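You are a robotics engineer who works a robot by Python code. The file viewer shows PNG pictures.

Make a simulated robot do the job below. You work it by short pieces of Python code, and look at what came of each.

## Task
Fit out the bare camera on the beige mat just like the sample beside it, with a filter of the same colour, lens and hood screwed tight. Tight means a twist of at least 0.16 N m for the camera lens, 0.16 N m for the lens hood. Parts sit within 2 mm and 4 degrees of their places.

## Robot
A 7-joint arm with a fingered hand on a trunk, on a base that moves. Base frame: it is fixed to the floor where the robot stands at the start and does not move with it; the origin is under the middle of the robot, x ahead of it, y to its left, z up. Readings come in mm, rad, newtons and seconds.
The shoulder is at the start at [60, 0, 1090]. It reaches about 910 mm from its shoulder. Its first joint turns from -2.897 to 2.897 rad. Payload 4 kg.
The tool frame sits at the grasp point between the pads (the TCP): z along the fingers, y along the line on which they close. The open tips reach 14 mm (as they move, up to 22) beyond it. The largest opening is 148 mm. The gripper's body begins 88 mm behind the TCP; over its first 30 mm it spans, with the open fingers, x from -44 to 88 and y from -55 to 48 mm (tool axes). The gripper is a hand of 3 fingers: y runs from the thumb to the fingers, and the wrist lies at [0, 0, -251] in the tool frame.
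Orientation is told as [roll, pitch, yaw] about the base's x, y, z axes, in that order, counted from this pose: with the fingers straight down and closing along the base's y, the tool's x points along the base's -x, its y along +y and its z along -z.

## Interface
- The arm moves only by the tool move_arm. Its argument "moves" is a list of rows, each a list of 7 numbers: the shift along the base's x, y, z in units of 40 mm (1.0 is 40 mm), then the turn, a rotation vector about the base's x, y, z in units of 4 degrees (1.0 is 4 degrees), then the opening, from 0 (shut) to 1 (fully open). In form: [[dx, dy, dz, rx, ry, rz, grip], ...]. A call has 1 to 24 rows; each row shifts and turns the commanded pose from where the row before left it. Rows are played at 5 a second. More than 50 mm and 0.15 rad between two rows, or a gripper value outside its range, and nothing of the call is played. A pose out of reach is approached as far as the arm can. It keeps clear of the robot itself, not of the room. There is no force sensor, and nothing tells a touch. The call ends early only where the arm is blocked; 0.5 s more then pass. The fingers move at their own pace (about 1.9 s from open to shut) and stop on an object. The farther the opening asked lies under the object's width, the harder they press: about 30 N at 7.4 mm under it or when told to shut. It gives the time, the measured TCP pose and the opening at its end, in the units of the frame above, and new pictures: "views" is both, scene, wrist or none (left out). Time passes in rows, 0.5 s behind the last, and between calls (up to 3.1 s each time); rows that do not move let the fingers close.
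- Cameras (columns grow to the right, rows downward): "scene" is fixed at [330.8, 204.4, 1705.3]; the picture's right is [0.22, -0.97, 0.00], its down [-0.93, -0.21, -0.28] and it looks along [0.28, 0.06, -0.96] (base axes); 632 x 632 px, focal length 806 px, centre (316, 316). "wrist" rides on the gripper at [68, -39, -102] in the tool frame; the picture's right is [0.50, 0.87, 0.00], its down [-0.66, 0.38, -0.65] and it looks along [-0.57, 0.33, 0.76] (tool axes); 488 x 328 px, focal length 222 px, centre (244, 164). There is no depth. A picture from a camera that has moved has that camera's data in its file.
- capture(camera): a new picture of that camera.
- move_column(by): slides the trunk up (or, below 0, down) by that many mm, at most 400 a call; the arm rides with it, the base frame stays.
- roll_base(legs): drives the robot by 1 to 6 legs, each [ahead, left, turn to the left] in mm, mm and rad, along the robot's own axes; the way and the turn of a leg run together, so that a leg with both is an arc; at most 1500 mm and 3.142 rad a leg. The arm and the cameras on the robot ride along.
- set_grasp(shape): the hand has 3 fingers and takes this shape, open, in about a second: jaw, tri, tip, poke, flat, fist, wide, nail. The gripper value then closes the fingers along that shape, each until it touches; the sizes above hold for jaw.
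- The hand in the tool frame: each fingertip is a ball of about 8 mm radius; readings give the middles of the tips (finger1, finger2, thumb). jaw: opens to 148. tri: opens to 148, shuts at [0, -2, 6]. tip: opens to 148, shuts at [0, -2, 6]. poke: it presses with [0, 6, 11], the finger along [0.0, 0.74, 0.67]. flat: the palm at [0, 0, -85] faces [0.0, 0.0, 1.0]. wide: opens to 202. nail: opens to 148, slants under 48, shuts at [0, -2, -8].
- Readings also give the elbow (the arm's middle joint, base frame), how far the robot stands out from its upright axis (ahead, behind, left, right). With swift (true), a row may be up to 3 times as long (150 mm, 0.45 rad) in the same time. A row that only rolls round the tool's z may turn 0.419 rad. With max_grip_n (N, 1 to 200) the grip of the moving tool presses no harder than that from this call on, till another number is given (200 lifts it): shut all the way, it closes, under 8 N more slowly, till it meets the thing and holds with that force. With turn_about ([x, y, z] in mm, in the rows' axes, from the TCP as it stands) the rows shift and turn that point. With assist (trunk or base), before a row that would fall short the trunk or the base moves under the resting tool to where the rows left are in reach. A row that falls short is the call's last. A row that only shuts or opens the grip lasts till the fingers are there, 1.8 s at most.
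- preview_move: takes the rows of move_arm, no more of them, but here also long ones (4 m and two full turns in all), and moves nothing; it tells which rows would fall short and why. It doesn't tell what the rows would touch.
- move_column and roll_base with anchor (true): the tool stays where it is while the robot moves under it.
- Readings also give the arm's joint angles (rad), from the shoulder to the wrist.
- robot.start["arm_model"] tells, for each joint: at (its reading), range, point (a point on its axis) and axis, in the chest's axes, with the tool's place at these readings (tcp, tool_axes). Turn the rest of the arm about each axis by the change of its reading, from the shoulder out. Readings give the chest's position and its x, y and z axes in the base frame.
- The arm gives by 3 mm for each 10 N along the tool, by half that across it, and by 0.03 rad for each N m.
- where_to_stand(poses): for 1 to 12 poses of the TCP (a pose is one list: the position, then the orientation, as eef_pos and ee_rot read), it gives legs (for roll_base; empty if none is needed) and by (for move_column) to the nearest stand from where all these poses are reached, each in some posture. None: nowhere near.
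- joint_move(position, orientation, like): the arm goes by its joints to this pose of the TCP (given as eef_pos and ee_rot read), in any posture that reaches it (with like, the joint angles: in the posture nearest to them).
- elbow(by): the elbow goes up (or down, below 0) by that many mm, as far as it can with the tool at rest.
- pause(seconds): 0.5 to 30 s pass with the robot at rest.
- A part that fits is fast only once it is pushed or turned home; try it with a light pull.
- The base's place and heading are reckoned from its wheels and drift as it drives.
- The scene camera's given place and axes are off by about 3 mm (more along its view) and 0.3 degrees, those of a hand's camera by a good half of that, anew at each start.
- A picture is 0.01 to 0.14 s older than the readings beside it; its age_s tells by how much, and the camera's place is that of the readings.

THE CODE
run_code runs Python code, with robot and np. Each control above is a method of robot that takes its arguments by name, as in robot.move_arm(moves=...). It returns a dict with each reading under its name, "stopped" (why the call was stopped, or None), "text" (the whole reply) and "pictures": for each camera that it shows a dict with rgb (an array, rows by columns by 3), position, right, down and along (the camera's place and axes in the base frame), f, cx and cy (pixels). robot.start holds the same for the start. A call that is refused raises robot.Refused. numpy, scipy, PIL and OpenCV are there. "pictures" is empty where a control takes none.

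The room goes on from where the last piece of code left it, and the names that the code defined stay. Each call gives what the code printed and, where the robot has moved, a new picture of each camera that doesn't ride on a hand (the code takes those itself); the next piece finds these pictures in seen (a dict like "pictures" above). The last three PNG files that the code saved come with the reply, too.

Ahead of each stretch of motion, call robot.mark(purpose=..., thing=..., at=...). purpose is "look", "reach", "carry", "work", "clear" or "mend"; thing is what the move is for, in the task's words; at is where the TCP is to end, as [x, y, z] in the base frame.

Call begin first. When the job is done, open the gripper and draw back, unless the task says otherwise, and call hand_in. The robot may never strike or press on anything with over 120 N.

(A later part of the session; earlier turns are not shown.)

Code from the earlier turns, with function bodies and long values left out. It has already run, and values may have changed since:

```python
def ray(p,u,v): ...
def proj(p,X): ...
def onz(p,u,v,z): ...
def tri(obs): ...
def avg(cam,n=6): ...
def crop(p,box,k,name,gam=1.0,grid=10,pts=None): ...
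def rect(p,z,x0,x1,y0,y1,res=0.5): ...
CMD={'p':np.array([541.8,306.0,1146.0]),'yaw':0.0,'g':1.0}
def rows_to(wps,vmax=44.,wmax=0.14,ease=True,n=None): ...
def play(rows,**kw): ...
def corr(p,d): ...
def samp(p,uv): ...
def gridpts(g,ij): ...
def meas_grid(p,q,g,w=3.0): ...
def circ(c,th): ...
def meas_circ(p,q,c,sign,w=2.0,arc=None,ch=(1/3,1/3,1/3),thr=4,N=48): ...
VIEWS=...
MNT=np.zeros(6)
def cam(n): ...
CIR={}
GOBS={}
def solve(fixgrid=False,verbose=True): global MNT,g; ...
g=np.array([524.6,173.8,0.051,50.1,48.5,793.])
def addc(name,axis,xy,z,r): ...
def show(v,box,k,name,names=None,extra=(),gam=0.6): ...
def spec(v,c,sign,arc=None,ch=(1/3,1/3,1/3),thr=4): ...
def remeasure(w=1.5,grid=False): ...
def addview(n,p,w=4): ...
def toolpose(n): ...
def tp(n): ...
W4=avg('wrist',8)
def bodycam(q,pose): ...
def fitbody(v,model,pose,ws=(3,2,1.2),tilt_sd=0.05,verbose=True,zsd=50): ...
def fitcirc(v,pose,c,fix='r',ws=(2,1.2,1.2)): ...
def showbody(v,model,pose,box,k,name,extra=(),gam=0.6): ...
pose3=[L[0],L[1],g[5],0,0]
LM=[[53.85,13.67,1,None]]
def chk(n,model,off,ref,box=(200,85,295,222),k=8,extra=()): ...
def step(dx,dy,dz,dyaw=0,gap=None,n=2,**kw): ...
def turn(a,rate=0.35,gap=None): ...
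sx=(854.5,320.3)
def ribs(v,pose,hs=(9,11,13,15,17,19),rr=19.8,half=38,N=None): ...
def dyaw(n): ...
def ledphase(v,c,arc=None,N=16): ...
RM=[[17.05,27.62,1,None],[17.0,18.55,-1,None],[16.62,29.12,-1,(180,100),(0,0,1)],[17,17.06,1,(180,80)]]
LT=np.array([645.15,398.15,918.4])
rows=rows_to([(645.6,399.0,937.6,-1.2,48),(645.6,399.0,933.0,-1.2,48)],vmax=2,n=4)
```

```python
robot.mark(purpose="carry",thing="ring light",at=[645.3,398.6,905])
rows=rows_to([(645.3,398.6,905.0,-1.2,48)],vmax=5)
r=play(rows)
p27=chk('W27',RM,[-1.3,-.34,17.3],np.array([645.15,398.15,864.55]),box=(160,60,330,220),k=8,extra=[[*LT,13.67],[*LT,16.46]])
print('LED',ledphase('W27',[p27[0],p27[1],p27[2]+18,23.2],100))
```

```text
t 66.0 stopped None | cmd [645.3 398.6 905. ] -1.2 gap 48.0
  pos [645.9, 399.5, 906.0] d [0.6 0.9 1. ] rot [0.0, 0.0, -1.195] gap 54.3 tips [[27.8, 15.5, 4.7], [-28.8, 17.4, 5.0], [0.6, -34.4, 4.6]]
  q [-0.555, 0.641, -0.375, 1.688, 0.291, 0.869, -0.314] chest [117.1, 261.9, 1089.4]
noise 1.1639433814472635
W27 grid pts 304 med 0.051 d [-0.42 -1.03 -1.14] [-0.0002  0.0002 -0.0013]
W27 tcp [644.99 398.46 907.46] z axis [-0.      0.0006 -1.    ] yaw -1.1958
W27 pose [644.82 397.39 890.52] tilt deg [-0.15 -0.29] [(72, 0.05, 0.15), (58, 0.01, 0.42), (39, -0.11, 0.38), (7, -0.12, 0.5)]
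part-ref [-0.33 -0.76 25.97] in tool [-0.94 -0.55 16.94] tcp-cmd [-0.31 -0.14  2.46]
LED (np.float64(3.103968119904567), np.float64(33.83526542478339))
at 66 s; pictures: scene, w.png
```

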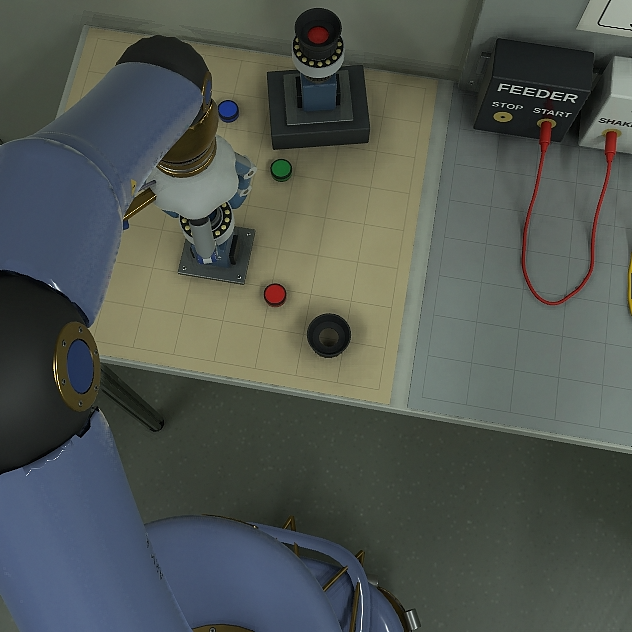

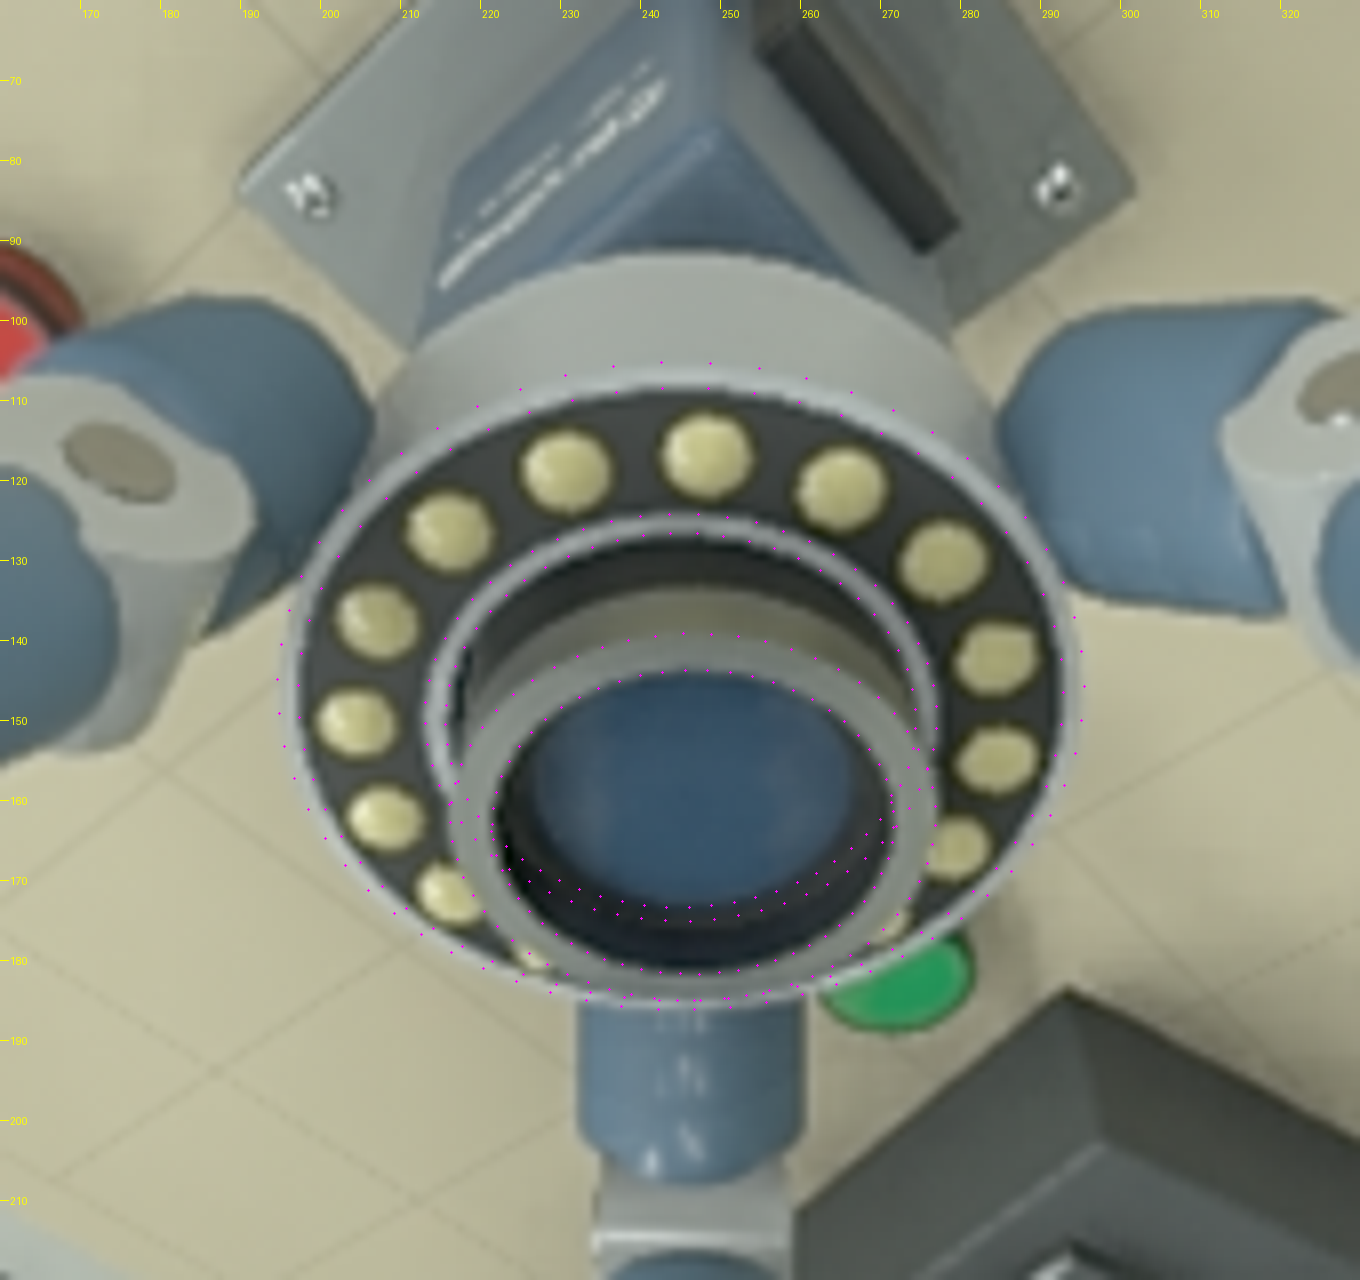

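```python
RM2=[[17.05,27.62,1,(0,125)],[17.0,18.55,-1,(0,75)],[16.62,29.12,-1,[(100,35),(-100,35)],(0,0,1)]]
p27=fitbody('W27',RM2,p27);print(p27[:3]-[645.15,398.15,864.55])
# shoulder height on the lens from the earlier picture
b=bodycam(cam('W4'),fitbody('W4',LM,pose3));a0=np.arctan2(b['position'][1],b['position'][0])
for h in (24.5,25,25.5,26,26.5,27): print(h,np.round(proj(b,circ([0,0,h,16.25],np.array([a0])))[0],1),np.round(proj(b,circ([0,0,h,19.5],np.array([a0])))[0],1))
print(np.round(W4['rgb'][120:138,240:250].mean((1,2))),list(range(120,138)))
# sample stack
for v in ('S0','W1'):
    spec(v,'s_hood_out',1,(180,100));spec(v,'s_ring_bo',1,(0,90));spec(v,'s_ring_bot',-1,(0,30))
addc('s_body','sample',sx,893.5,17);del CIR['s_body'];del CIR['s_hole']
keep=VIEWS;VIEWS={k:keep[k] for k in ('S0','W0','W1','W2','W3','W9','W10')};GK=GOBS;GOBS={k:GK[k] for k in VIEWS}
gs,Ms=g.copy(),MNT.copy();Ds={k:VIEWS[k]['d'].copy() for k in VIEWS};Cs={k:CIR[k]['c'].copy() for k in CIR}
for w in (1.5,1.2): remeasure(w);solve(verbose=False)
print('grid',np.round(g,2),np.round(MNT,4))
for c in CIR: print(c,np.round(CIR[c]['c'],2),round(CIR[c]['c'][2]-g[5],2))
for k,o in {'pedtopFL':dict(S0=(271.8,135.5),W1=(213.4,152.8),W9=(294.3,217.5)),'s_bodyFL':dict(S0=(303,86.8),W1=(190.8,174.6)),'s_bodyFR':dict(S0=(335,84.3),W1=(173.6,172.3)),'bodyFL':dict(S0=(192,245.3),W9=(250.5,90.0))}.items():
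    X,e=tri([(cam(v),*uv) for v,uv in o.items()]);print(k,np.round(X,1),e)
SAMP={c:CIR[c]['c'].copy() for c in CIR}
# keep the working frame unchanged
g,MNT=gs,Ms
for k in Ds: VIEWS[k]['d']=Ds[k]
for k in Cs: CIR[k]['c']=Cs[k]
VIEWS=keep;GOBS=GK
```

```text
W27 pose [644.87 397.37 890.48] tilt deg [-0.15 -0.35] [(51, -0.02, 0.13), (31, 0.03, 0.08), (25, -0.06, 0.56)]
[-0.28413059 -0.77693882 25.92741769]
W4 pose [714.76 249.34 800.57] tilt deg [0.25 0.45] [(72, -0.01, 0.09), (29, 0.01, 0.12), (26, -0.08, 0.1), (23, 0.05, 0.1), (30, -0.0, 0.11)]
24.5 [245.4 131.2] [245.4 125.8]
25 [245.4 131.7] [245.4 126.3]
25.5 [245.3 132.2] [245.4 126.8]
26 [245.3 132.7] [245.4 127.3]
26.5 [245.3 133.3] [245.4 127.9]
27 [245.3 133.8] [245.4 128.4]
[ 27.  23.  21.  55. 128. 130.  61.  14.  13.  19.  18.  20.  32.  19.  15.  17.  18.  19.] [120, 121, 122, 123, 124, 125, 126, 127, 128, 129, 130, 131, 132, 133, 134, 135, 136, 137]
grid [523.08 175.86   0.04  49.61  47.88 799.08] [-2.0888 -1.2897 -1.0305 -0.0041 -0.0009 -0.0027]
lens_in [714.83 248.46 852.95  13.68] 53.88
mount_in [645.21 397.17 867.87  12.6 ] 68.79
ring_bo [692.34 172.91 816.17  27.64] 17.09
ring_bi [692.34 172.91 816.04  18.57] 16.96
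hood_out [567.18 243.8  825.7   24.99] 26.62
hood_hole [567.18 243.8  814.46  11.  ] 15.38
red_out [605.93 316.31 809.58  13.22] 10.5
red_bot [605.93 316.31 800.43  12.69] 1.35
ring_out [692.34 172.91 815.7   29.14] 16.62
hood_floor [567.18 243.8  815.16  18.52] 16.08
lens_out [714.83 248.46 852.85  16.47] 53.77
s_hood_out [853.91 319.74 972.9   24.78] 173.83
s_ring_bo [853.91 319.74 941.26  27.63] 142.18
s_ring_bot [853.91 319.74 924.59  29.42] 125.52
pedtopFL [793.7 363.3 832.8] [array([0.17, 0.26]), array([0.02, 0.14]), array([ 0.06, -0.06])]
s_bodyFL [833.5 332.7 887.9] [array([0.28, 0.05]), array([0.14, 0.05])]
s_bodyFR [841.9 296.7 892.2] [array([0.42, 0.14]), array([0.21, 0.11])]
bodyFL [626.  414.2 859.3] [array([-0.08,  0.44]), array([0.46, 0.73])]
at 66 s; pictures: none, as the robot has not moved
```

```python
# finger outline at a small opening, from an earlier picture (tool frame)
t,Rw=toolpose('W4');q=cam('W4')
nrm=np.array([np.sin(np.radians(30)),-np.cos(np.radians(30)),0])
for nm,uv,off in (('distal joint',(311,115),9),('middle joint',(365,143),11)):
    o,d=ray(q,*uv);o=Rw.T@(o-t);d=Rw.T@d;X=o+d*(off-o@nrm)/(d@nrm);print(nm,'radius',round(X@[.866,.5,0],1),'z',round(X[2],1))
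robot.mark(purpose="clear",thing="ring light",at=[645.3,398.6,945])
rows=[[0,0,0,0,0,0,72/148]]
r=play(rows)
p28=chk('W28',RM2,[-1.0,-.34,15.0],np.array([645.15,398.15,864.55]),box=(160,60,330,220),k=8,extra=[[*LT,13.67],[*LT,16.46]])
```

```text
distal joint radius 40.0 z -7.7
middle joint radius 51.7 z -40.9
t 67.3 stopped None | cmd [645.3 398.6 905. ] -1.2 gap 72.0
  pos [645.4, 399.2, 904.7] d [ 0.1  0.6 -0.3] rot [0.0, 0.002, -1.195] gap 71.8 tips [[38.1, 22.7, 4.7], [-38.0, 22.0, 6.1], [0.4, -44.1, 5.5]]
  q [-0.553, 0.644, -0.372, 1.691, 0.293, 0.864, -0.316] chest [117.6, 262.0, 1089.2]
noise 2.956013043924587
W28 grid pts 296 med 0.049 d [ 0.1 -1.9 -2.9] [-0.0019  0.0004 -0.0002]
W28 tcp [644.93 398.51 904.52] z axis [-0.0017  0.0007 -1.    ] yaw -1.1957
W28 pose [644.88 397.35 890.56] tilt deg [-0.26 -0.31] [(51, -0.04, 0.15), (31, 0.06, 0.09), (27, 0.13, 0.44)]
part-ref [-0.27 -0.8  26.01] in tool [-1.08 -0.45 13.96] tcp-cmd [-0.37 -0.09 -0.48]
at 67 s; pictures: scene, w.png
```

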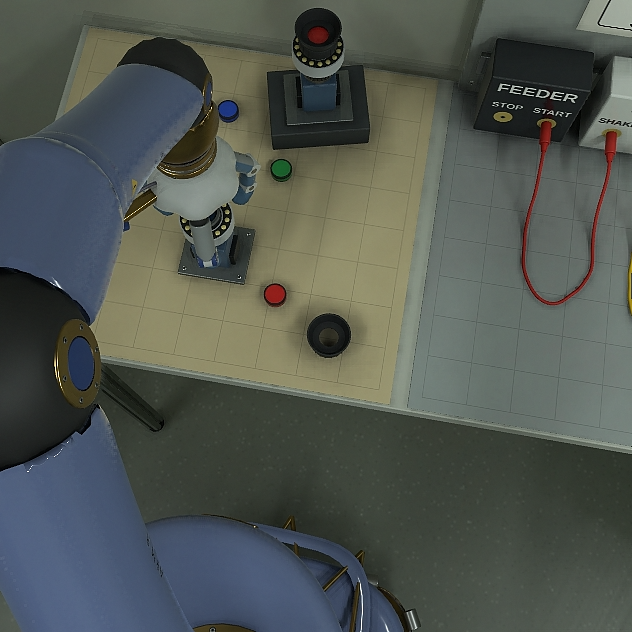

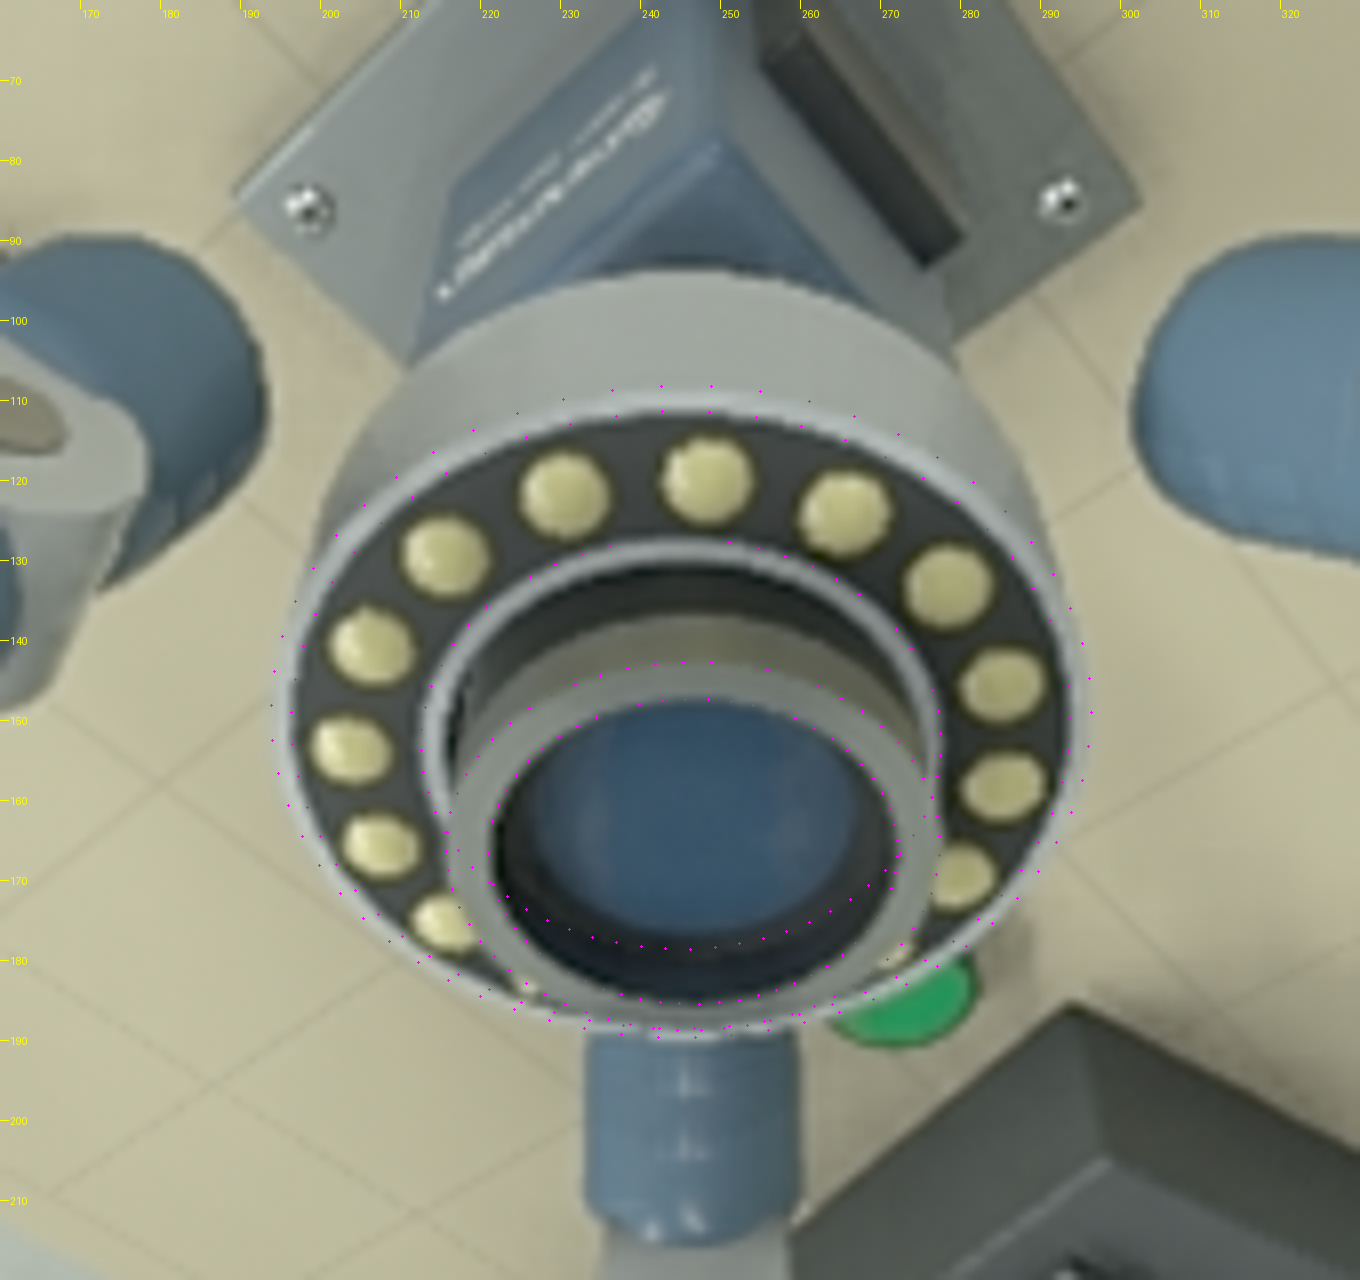

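```python
robot.mark(purpose="reach",thing="red filter",at=[606.3,317.4,818])
rows=rows_to([(645,398,935,-1.1,72),(636,380,950,-0.85,62),(612,330,940,-0.3,46),(606.3,317.4,905,-0.08,42),(606.3,317.4,818,-0.05,42)],vmax=36)
print(len(rows),robot.preview_move(moves=rows)['text'])
a=np.array(rows);print(np.round(np.c_[CMD['p']+np.cumsum(a[:,:3],0)*40,CMD['yaw']+np.radians(np.cumsum(a[:,5])*4),a[:,6]*148],2))
r=play(rows)
FC=CIR['red_out']['c'];fpose=np.array([FC[0],FC[1],g[5],0,0])
p=avg('wrist',8);addview('W29',p);tp('W29')
showbody('W29',[[10.5,13.1],[0,13.1],[10.5,11.8]],fpose,(190,80,300,190),12,'w.png')
```

```text
13 every row is in reach
fingertips at the last pose, as now bent (base frame): [[570.0, 342.0, 812.0], [646.0, 338.0, 811.0], [605.0, 274.0, 811.0]]
[[645.18 398.36 916.85  -1.16  72.  ]
 [643.99 395.97 936.69  -1.07  70.87]
 [639.24 386.49 944.59  -0.94  65.61]
 [634.19 376.22 949.24  -0.81  60.79]
 [628.44 364.25 946.85  -0.68  56.96]
 [622.69 352.28 944.46  -0.55  53.13]
 [616.95 340.3  942.06  -0.41  49.3 ]
 [611.52 328.95 937.08  -0.28  45.67]
 [608.11 321.41 916.13  -0.15  43.27]
 [606.3  317.4  889.12  -0.07  42.  ]
 [606.3  317.4  855.25  -0.06  42.  ]
 [606.3  317.4  829.85  -0.05  42.  ]
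 [606.3  317.4  818.    -0.05  42.  ]]
t 70.2 stopped None | cmd [606.3 317.4 818. ] -0.05 gap 42.0
  pos [609.8, 318.1, 816.8] d [ 3.5  0.7 -1.2] rot [0.004, 0.0, -0.05] gap 42.4 tips [[24.7, 14.1, 5.7], [-25.1, 13.7, 6.0], [-0.1, -29.3, 5.8]]
  q [-0.236, 0.688, -0.138, 1.93, 0.18, 0.536, -1.545] chest [116.4, 262.5, 1090.8]
noise 2.009937747136332
W29 grid pts 223 med 0.061 d [-0.31 -1.22 -0.31] [-0.0009  0.0001 -0.0003]
W29 tcp [608.36 317.54 817.29] z axis [ 0.0004  0.0036 -1.    ] yaw -0.0499
at 70 s; pictures: scene, w.png
```

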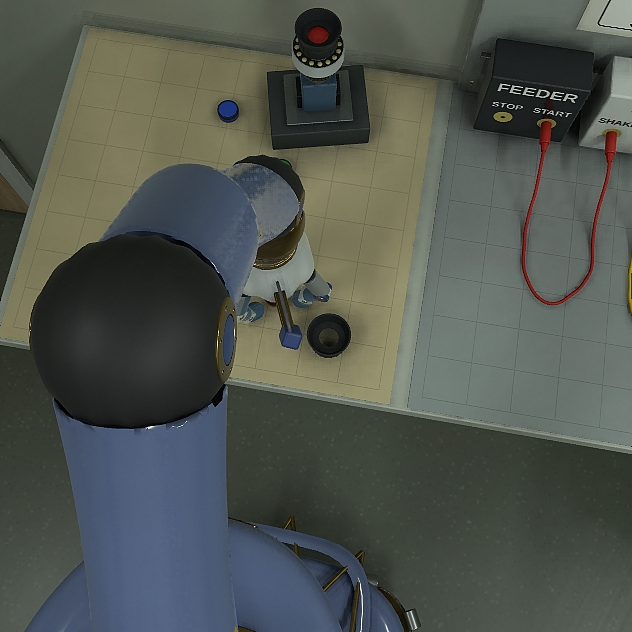

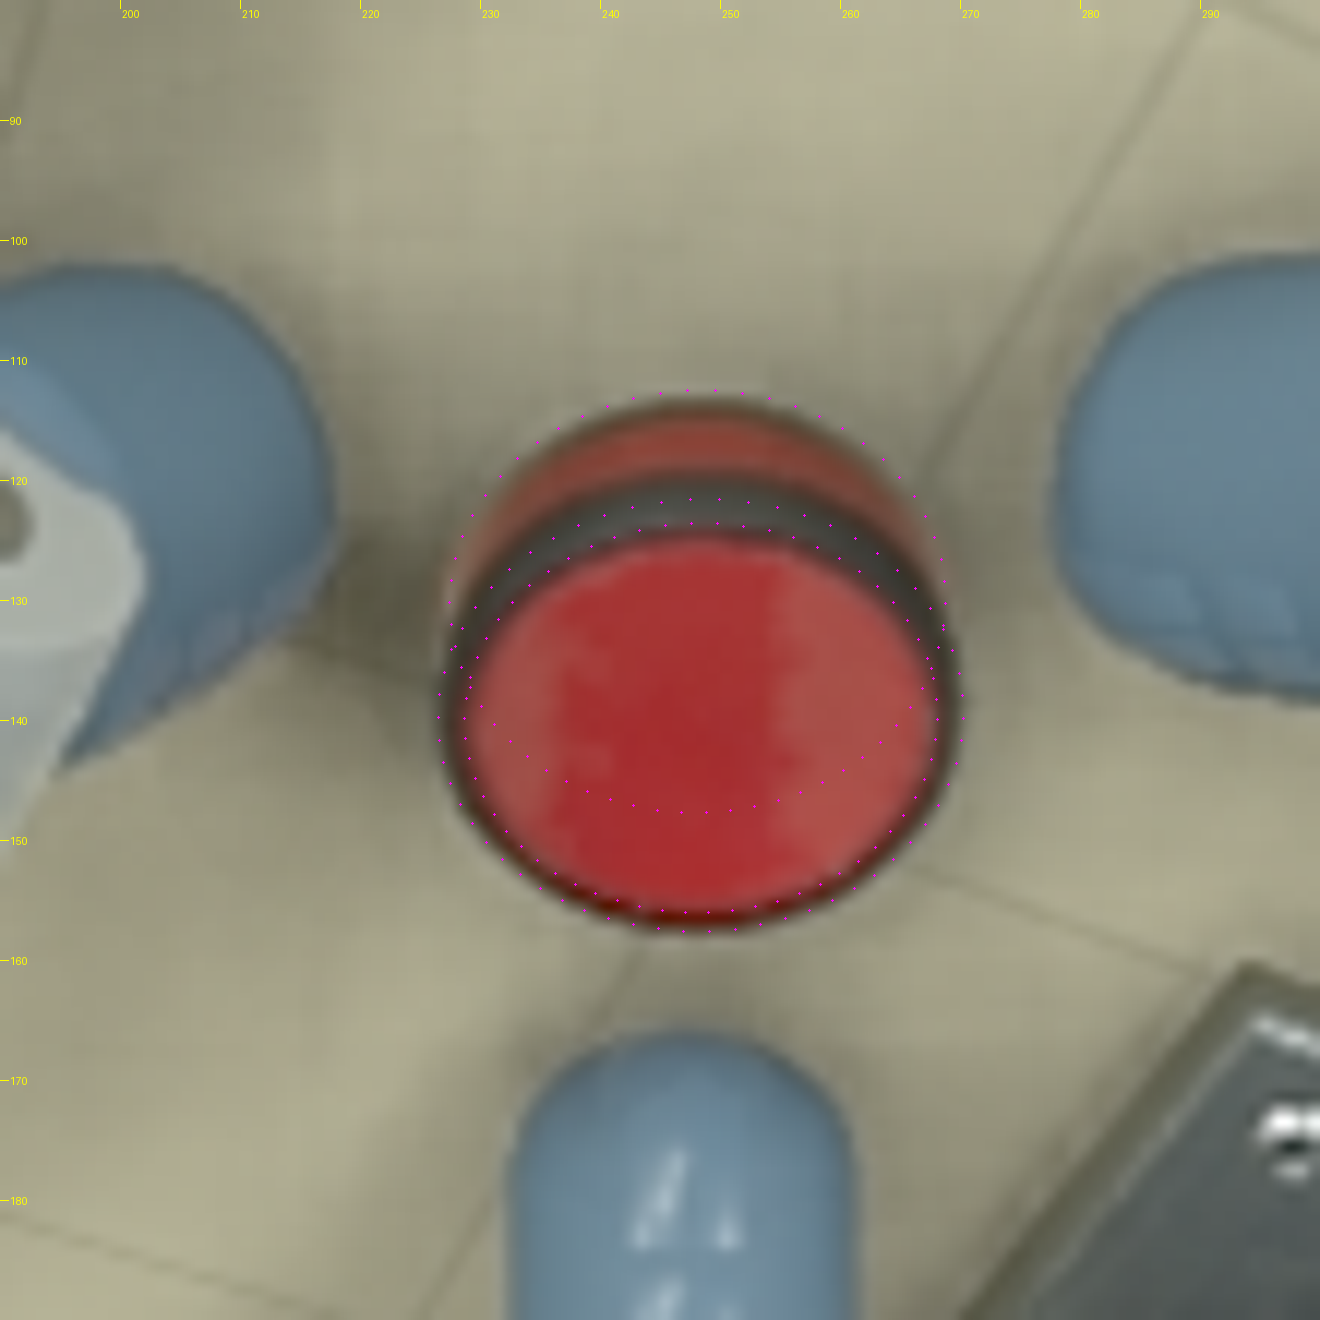

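```python
FM=[fitcirc('W29',fpose,[10.5,13.1,1,(180,100),(0,1,0)],'h')]
FM.append(fitcirc('W29',fpose,[10.5,11.6,-1,None,(1,0,0)],'h'))
FM.append(fitcirc('W29',fpose,[7.3,13.1,1,(0,60),(1,0,0)],'r'))
print(fitbody('W29',FM,fpose))
rows=rows_to([(603.3,317.5,814.3,-0.05,36)],n=2)+[[0,0,0,0,0,0,17/148]]
r=play(rows,max_grip_n=8)
p30=chk('W30',FM,[-1,-.3,14.5],fpose[:3],box=(190,80,300,190),k=10)
```

```text
circle [10.5  13.12] 41 0.13
circle [10.52 11.57] 68 0.25
circle [ 7.57 13.1 ] 24 0.08
W29 pose [606.19 317.58 799.08] tilt deg [ 0.16 -0.53] [(41, 0.06, 0.09), (71, 0.08, 0.43), (24, -0.14, 0.07)]
[606.18972792 317.58033157 799.07966926   0.00287031  -0.00921647]
t 71.6 stopped None | cmd [603.3 317.5 814.3] -0.05 gap 17.0
  pos [605.2, 317.8, 815.3] d [1.9 0.3 1. ] rot [-0.004, -0.005, -0.044] gap 31.9 tips [[15.2, 9.0, 3.1], [-16.5, 9.0, 4.0], [0.0, -21.9, 5.1]]
  q [-0.244, 0.686, -0.143, 1.946, 0.171, 0.518, -1.539] chest [116.1, 262.1, 1090.8]
noise 2.3460032123936814
W30 grid pts 232 med 0.065 d [ 0.01 -1.5  -1.17] [0.     0.0005 0.0006]
W30 tcp [604.8  316.25 815.76] z axis [ 0.0051 -0.0052 -1.    ] yaw -0.0444
W30 pose [606.07 315.01 798.52] tilt deg [-0.28  1.16] [(41, 0.09, 0.2), (72, -0.02, 0.18), (17, -0.95, 0.65)]
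part-ref [ 0.26 -2.41 -0.87] in tool [-1.24 -1.09 17.26] tcp-cmd [ 1.5  -1.25  1.46]
at 72 s; pictures: scene, w.png
```

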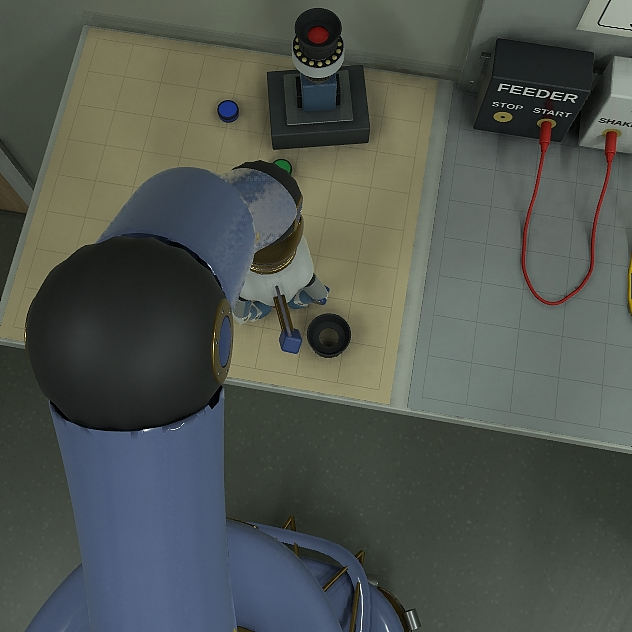

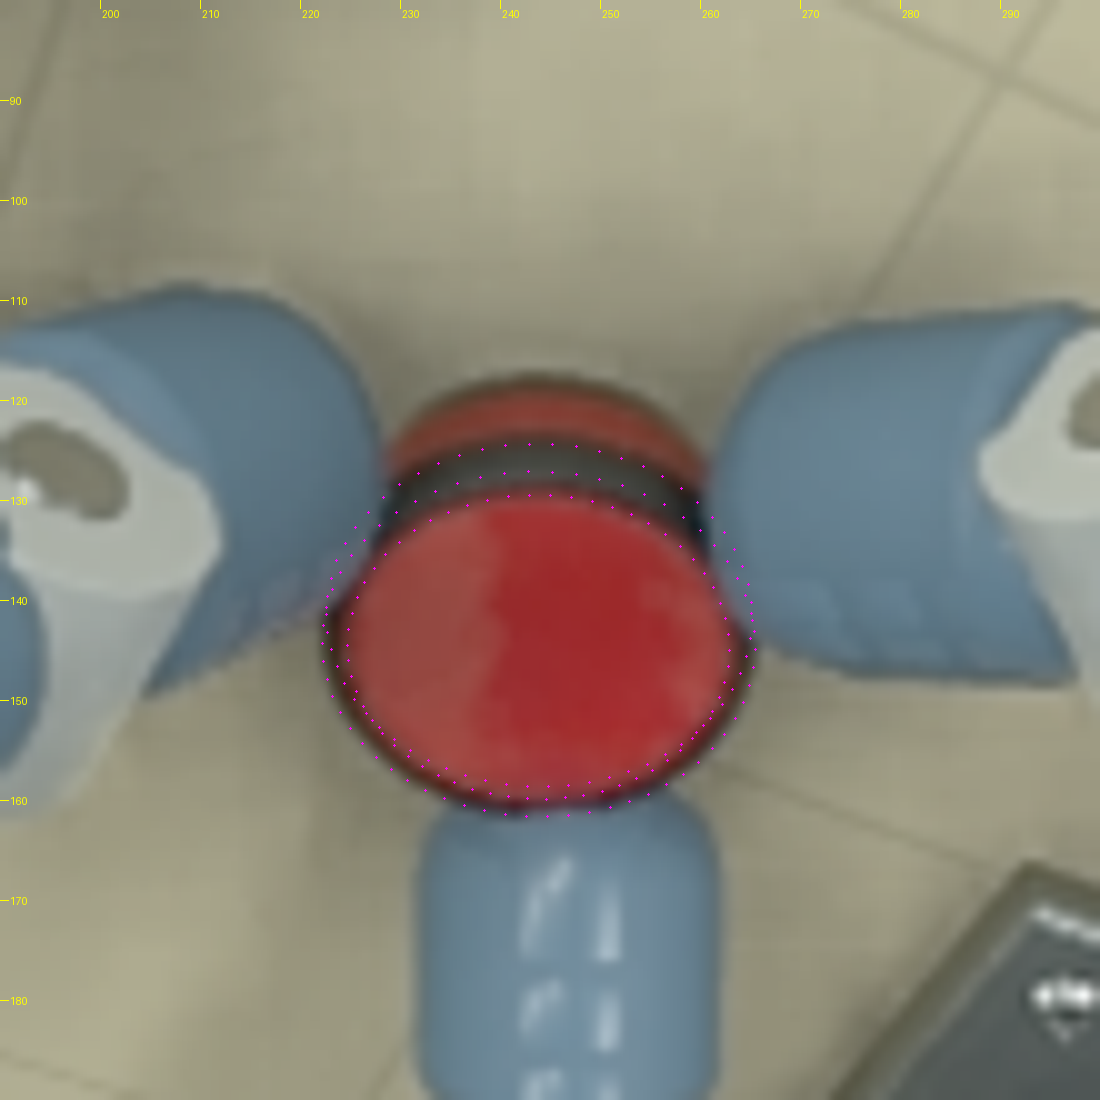

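```python
robot.mark(purpose="carry",thing="red filter",at=[603.3,317.5,830])
rows=[[0,0,d/40,0,0,0,17/148] for d in (1.5,2,4,8)]
r=play(rows)
p31=chk('W31',FM[:2],[-1,-.8,17],fpose[:3],box=(190,80,300,190),k=10)
```

```text
t 73.0 stopped None | cmd [603.3 317.5 829.8] -0.05 gap 17.0
  pos [604.0, 318.8, 829.0] d [ 0.7  1.3 -0.8] rot [0.002, -0.003, -0.043] gap 31.3 tips [[14.5, 9.0, 4.0], [-16.5, 9.0, 4.0], [-0.1, -20.5, 4.2]]
  q [-0.241, 0.651, -0.14, 1.951, 0.166, 0.546, -1.538] chest [116.6, 262.5, 1090.7]
noise 2.362680449851508
W31 grid pts 266 med 0.065 d [-1.31 -0.3  -1.47] [-0.0005 -0.0002 -0.0003]
W31 tcp [603.86 317.59 828.93] z axis [ 0.0039  0.0014 -1.    ] yaw -0.0427
W31 pose [605.42 317.1  811.34] tilt deg [0.2  1.19] [(41, 0.05, 0.27), (72, -0.01, 0.19)]
part-ref [-0.39 -0.33 11.95] in tool [-1.51 -0.45 17.6 ] tcp-cmd [ 0.56  0.09 -0.87]
at 73 s; pictures: scene, w.png
```

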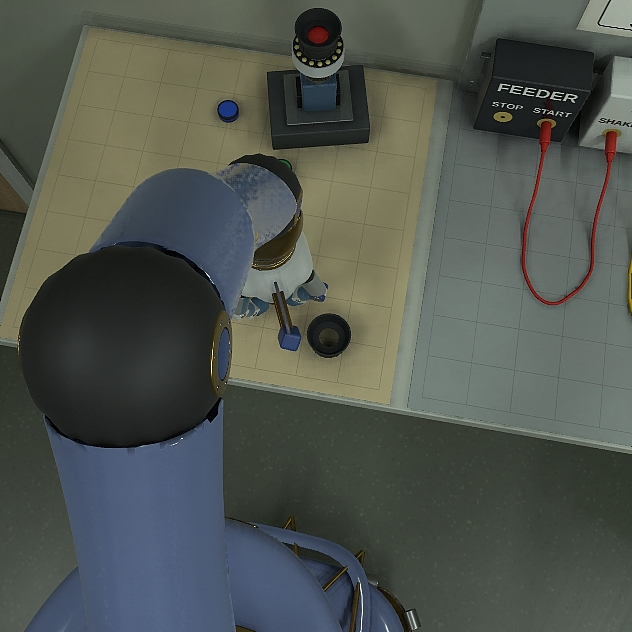

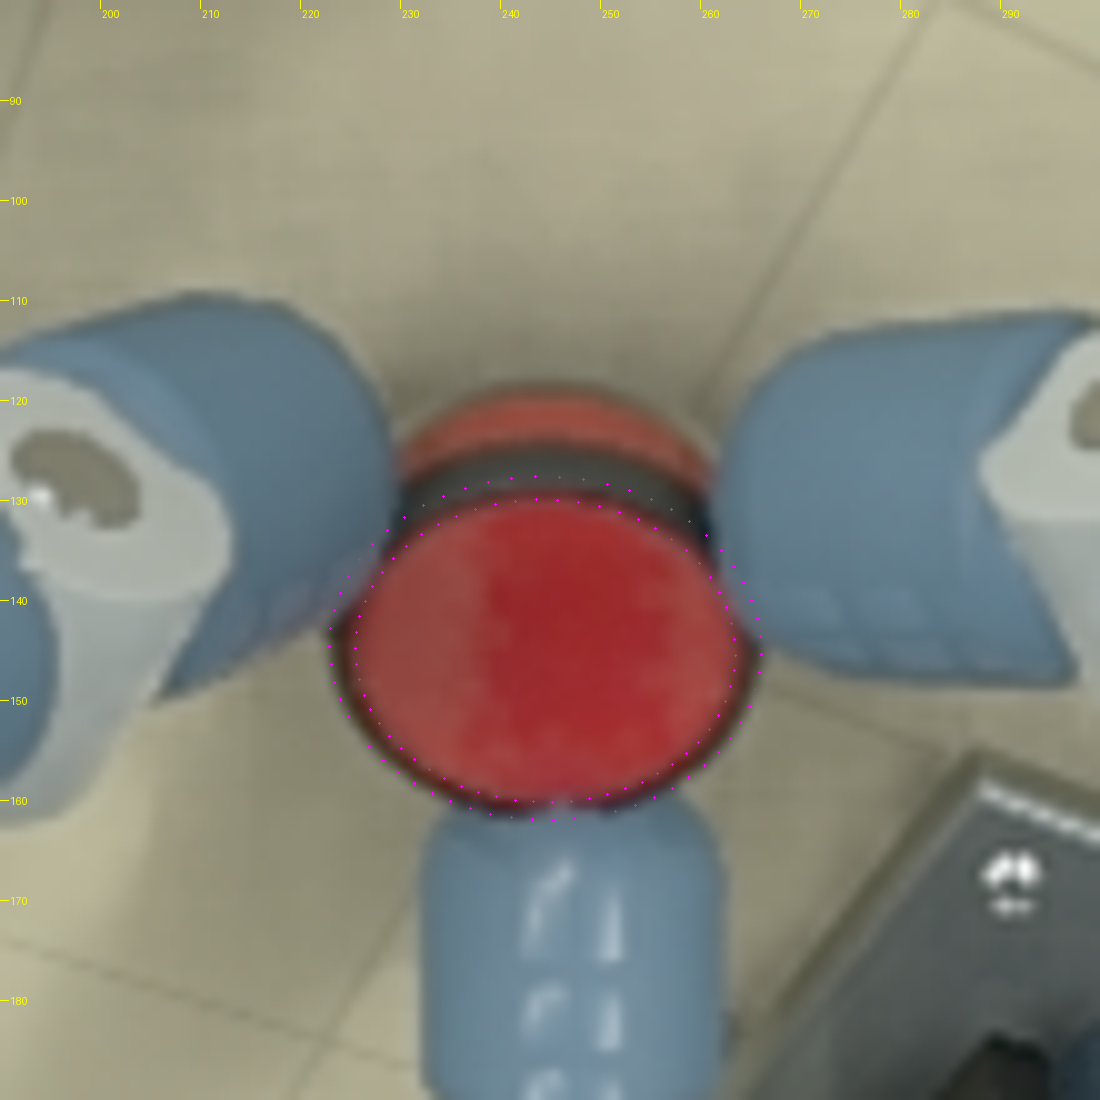

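```python
FM3=[[10.5,13.12,1,[(140,25),(-140,25),(105,12),(-105,12)],(0,1,0)],[10.52,11.57,-1,[(0,35),(135,30),(-135,30)],(1,0,0)],[7.57,13.1,1,(0,35),(1,0,0)]]
FM3.append(fitcirc('W29',fpose,[0.3,13.0,1,(0,35),(0,1,0)],'r'))
a=fitbody('W29',FM3,fpose,tilt_sd=0.02)
a=fitbody('W30',FM3,[*p30[:2],g[5],0,0],tilt_sd=0.002,zsd=0.05);t,Rw=toolpose('W30');print(Rw.T@(a[:3]-t))
a=fitbody('W30',FM3,[*p30[:2],g[5],0,0],tilt_sd=0.02);print(Rw.T@(a[:3]-t))
a=fitbody('W31',FM3,[*p31[:3],0,0],tilt_sd=0.02);t,Rw=toolpose('W31');print(Rw.T@(a[:3]-t))
robot.mark(purpose="carry",thing="red filter",at=[644.2,398.2,941])
rows=rows_to([(604,318,915,-0.05,17),(612,334,945,-0.05,17),(636,382,952,-0.05,17),(644.2,398.2,941,-0.05,17)],vmax=24)
a=np.array(rows);print(np.round(CMD['p']+np.cumsum(a[:,:3],0)*40))
r=play(rows)
p32=chk('W32',FM3,[-1,-.6,16.6],LT,box=(190,80,300,190),k=10,extra=[[*LT,13.67],[*LT,16.46]])
```

```text
circle [ 0.52 13.  ] 15 0.07
W29 pose [605.74 317.34 799.61] tilt deg [0.09 0.14] [(29, 0.08, 0.1), (39, -0.01, 0.5), (15, -0.06, 0.06), (15, -0.02, 0.08)]
W30 pose [605.32 314.63 799.41] tilt deg [ 0.03 -0.04] [(29, 0.09, 0.13), (39, -0.07, 0.55), (15, -0.16, 0.11), (15, -0.07, 0.12)]
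[-0.50440175 -1.51337936 16.36269709]
W30 pose [605.29 314.66 799.51] tilt deg [ 0.71 -0.29] [(29, 0.14, 0.11), (34, -0.07, 0.52), (15, -0.03, 0.09), (15, -0.03, 0.11)]
[-0.47129856 -1.48167836 16.25711178]
W31 pose [604.68 316.72 812.22] tilt deg [-0.17  1.6 ] [(29, 0.09, 0.15), (40, 0.04, 0.13), (15, -0.87, 0.08), (15, -0.29, 0.33)]
[-0.79234433 -0.86153997 16.71227068]
[[603. 318. 837.]
 [603. 318. 853.]
 [604. 318. 874.]
 [604. 318. 896.]
 [604. 319. 917.]
 [609. 329. 935.]
 [616. 342. 946.]
 [626. 361. 949.]
 [635. 380. 952.]
 [641. 393. 945.]
 [644. 398. 941.]]
t 75.7 stopped None | cmd [644.2 398.2 941. ] -0.05 gap 17.0
  pos [644.9, 399.9, 938.6] d [ 0.7  1.7 -2.4] rot [0.0, -0.002, -0.043] gap 31.3 tips [[14.5, 9.0, 4.0], [-16.5, 9.0, 4.0], [-0.1, -20.5, 4.2]]
  q [-0.382, 0.56, -0.134, 1.67, 0.087, 0.916, -1.311] chest [116.6, 262.5, 1090.7]
noise 1.1581358019437626
W32 grid pts 404 med 0.054 d [ 0.62 -0.12 -0.77] [-0.0001  0.0008  0.0011]
W32 tcp [644.79 398.25 938.77] z axis [ 0.0015 -0.0011 -1.    ] yaw -0.0437
W32 pose [646.59 397.88 920.83] tilt deg [0.16 0.9 ] [(28, 0.08, 0.2), (40, -0.02, 0.1), (15, -0.96, 0.06), (11, 0.04, 0.09)]
part-ref [ 1.44 -0.27  2.43] in tool [-1.8  -0.27 17.94] tcp-cmd [ 0.59  0.05 -2.23]
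at 76 s; pictures: scene, w.png
```

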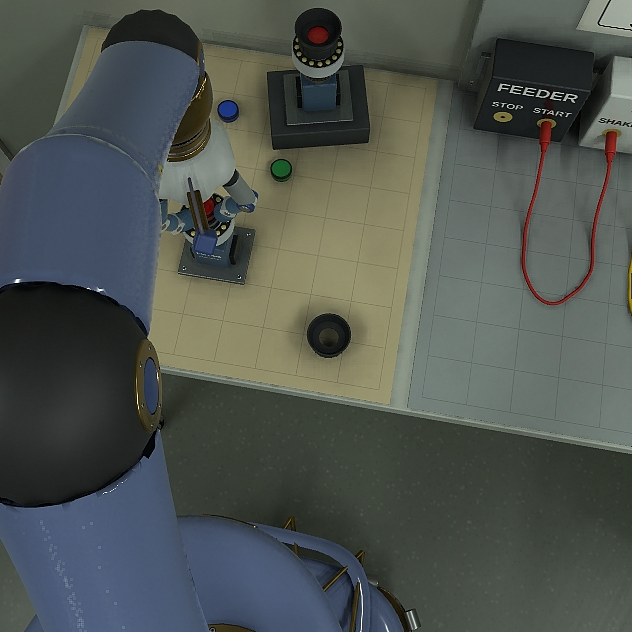

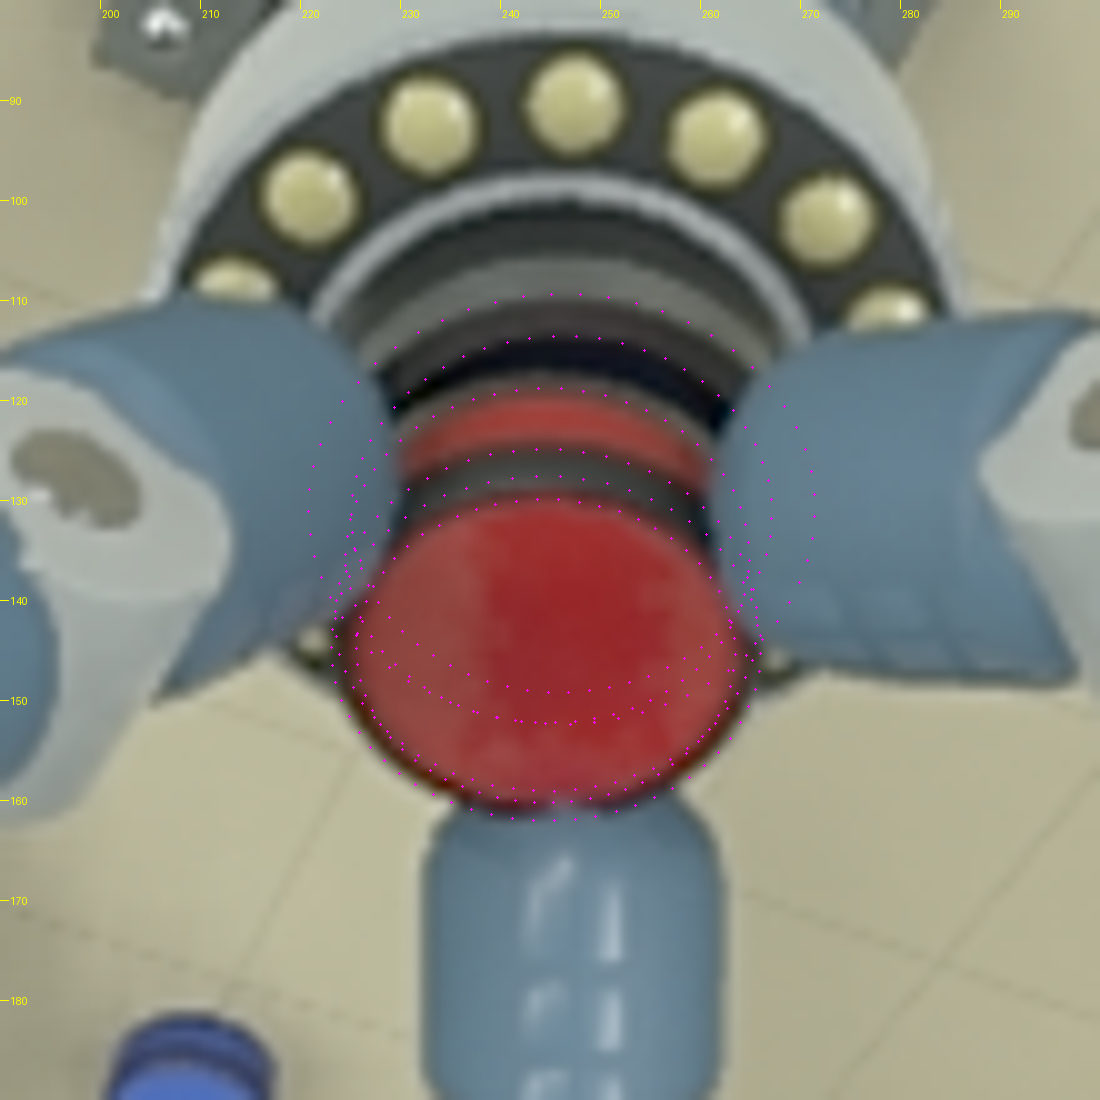

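```python
def fchk(n):
    p=avg('wrist',8);addview(n,p);t,Rw=toolpose(n)
    X=t+Rw@np.array([-0.75,-0.85,16.3])
    a=fitbody(n,FM3[:2],[*X,0,0],tilt_sd=0.02,zsd=0.1)
    print('rigid guess - lens top',np.round(X-LT,2),'fit',np.round(a[:3]-LT,2),'tcp-cmd',np.round(t-CMD['p'],2))
    showbody(n,FM3[:2],a,(190,80,300,190),10,'w.png',[[*LT,13.67],[*LT,16.46]])
fchk('W32')
r=step(-0.3,0.6,-3.3,n=2)
fchk('W33')
```

```text
noise 2.142424638628112
W32 grid pts 407 med 0.054 d [ 0.61 -0.12 -0.77] [-0.0001  0.0009  0.0011]
W32 pose [645.31 397.19 922.42] tilt deg [-0.62  2.29] [(27, 0.12, 0.24), (40, 0.02, 0.09)]
rigid guess - lens top [ 0.38 -0.8   4.07] fit [ 0.16 -0.96  4.02] tcp-cmd [ 0.59  0.05 -2.23]
t 76.6 stopped None | cmd [643.9 398.8 937.7] -0.05 gap 17.0
  pos [644.0, 399.3, 935.1] d [ 0.1  0.5 -2.6] rot [0.0, -0.002, -0.043] gap 31.3 tips [[14.5, 9.0, 4.0], [-16.5, 9.0, 4.0], [-0.1, -20.5, 4.2]]
  q [-0.38, 0.562, -0.133, 1.676, 0.089, 0.908, -1.311] chest [116.5, 262.5, 1090.7]
noise 1.1538308985668746
W33 grid pts 404 med 0.059 d [-0.34  0.98  0.25] [-0.0006 -0.0016  0.    ]
W33 pose [644.67 397.2  919.32] tilt deg [-0.58  2.19] [(27, 0.14, 0.25), (40, 0.02, 0.11)]
rigid guess - lens top [-0.28 -0.81  0.98] fit [-0.48 -0.95  0.92] tcp-cmd [ 0.22 -0.56 -2.03]
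at 77 s; pictures: scene, w.png
```

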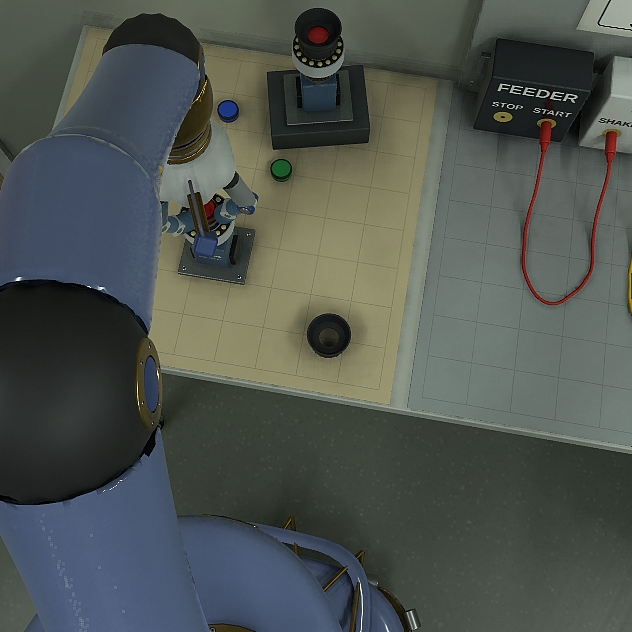

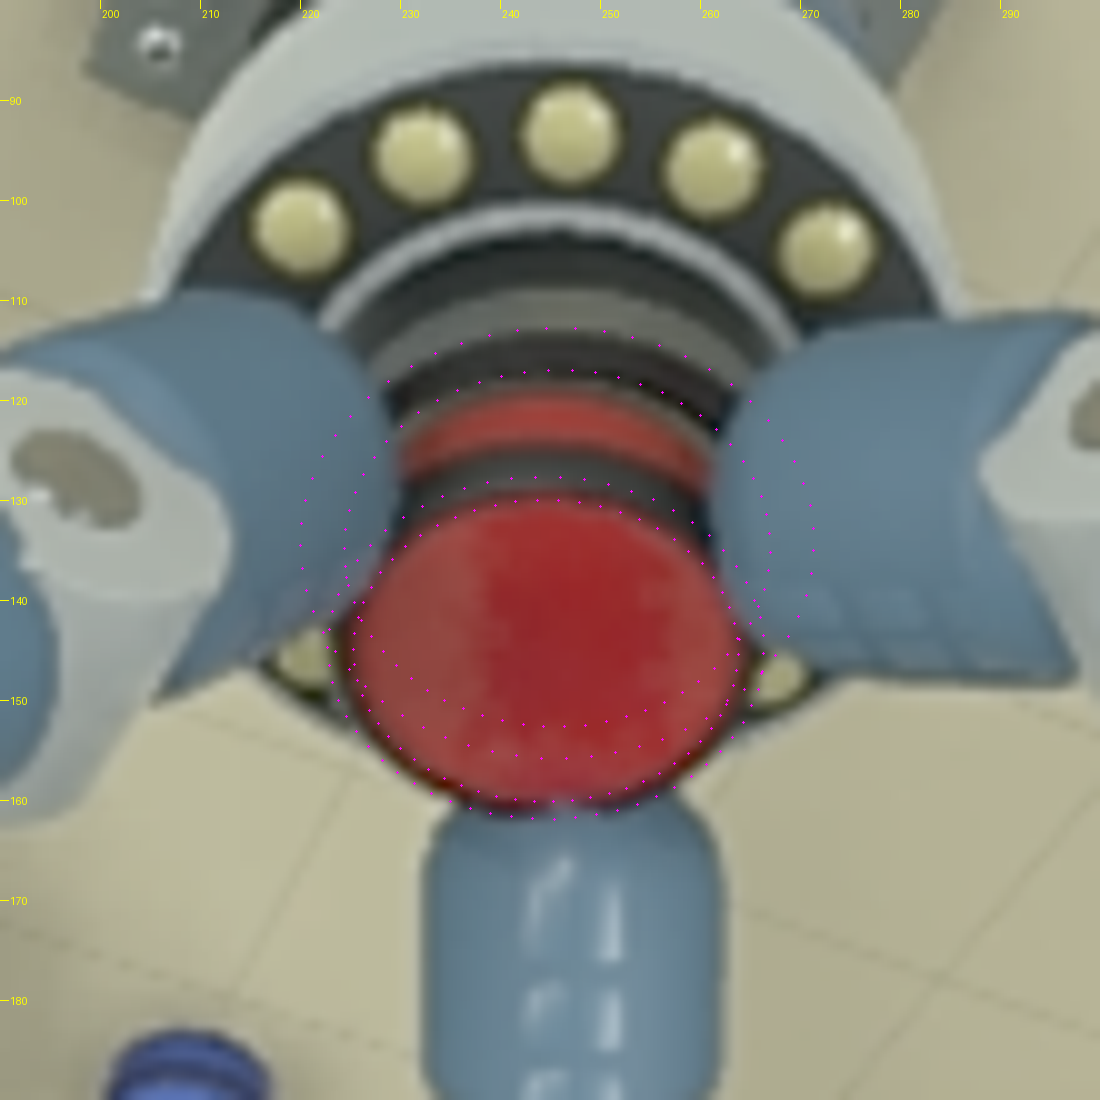

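```python
robot.mark(purpose="carry",thing="red filter",at=[644.1,399.6,934.5])
rows=[[0.2/40,0.8/40,0,0,0,0,17/148],[0,0,-1.0/40,0,0,0,17/148],[0,0,-1.2/40,0,0,0,17/148],[0,0,-1.0/40,0,0,0,17/148]]
r=play(rows)
fchk('W34')
```

```text
t 77.5 stopped None | cmd [644.1 399.6 934.5] -0.05 gap 17.0
  pos [644.1, 400.0, 932.5] d [-0.   0.4 -2. ] rot [0.0, -0.002, -0.043] gap 31.3 tips [[14.8, 9.2, 2.6], [-16.5, 9.0, 4.0], [-0.1, -20.5, 4.2]]
  q [-0.38, 0.567, -0.131, 1.674, 0.089, 0.904, -1.311] chest [116.5, 262.5, 1090.8]
noise 1.2239279452622522
W34 grid pts 397 med 0.055 d [-0.19 -1.92 -1.29] [ 0.0001 -0.0014 -0.0013]
W34 pose [645.54 397.77 917.69] tilt deg [-0.55  2.56] [(27, 0.1, 0.34), (40, 0.03, 0.14)]
rigid guess - lens top [ 0.31 -0.34 -0.66] fit [ 0.39 -0.38 -0.71] tcp-cmd [ 0.61 -0.89 -0.46]
at 78 s; pictures: scene, w.png
```

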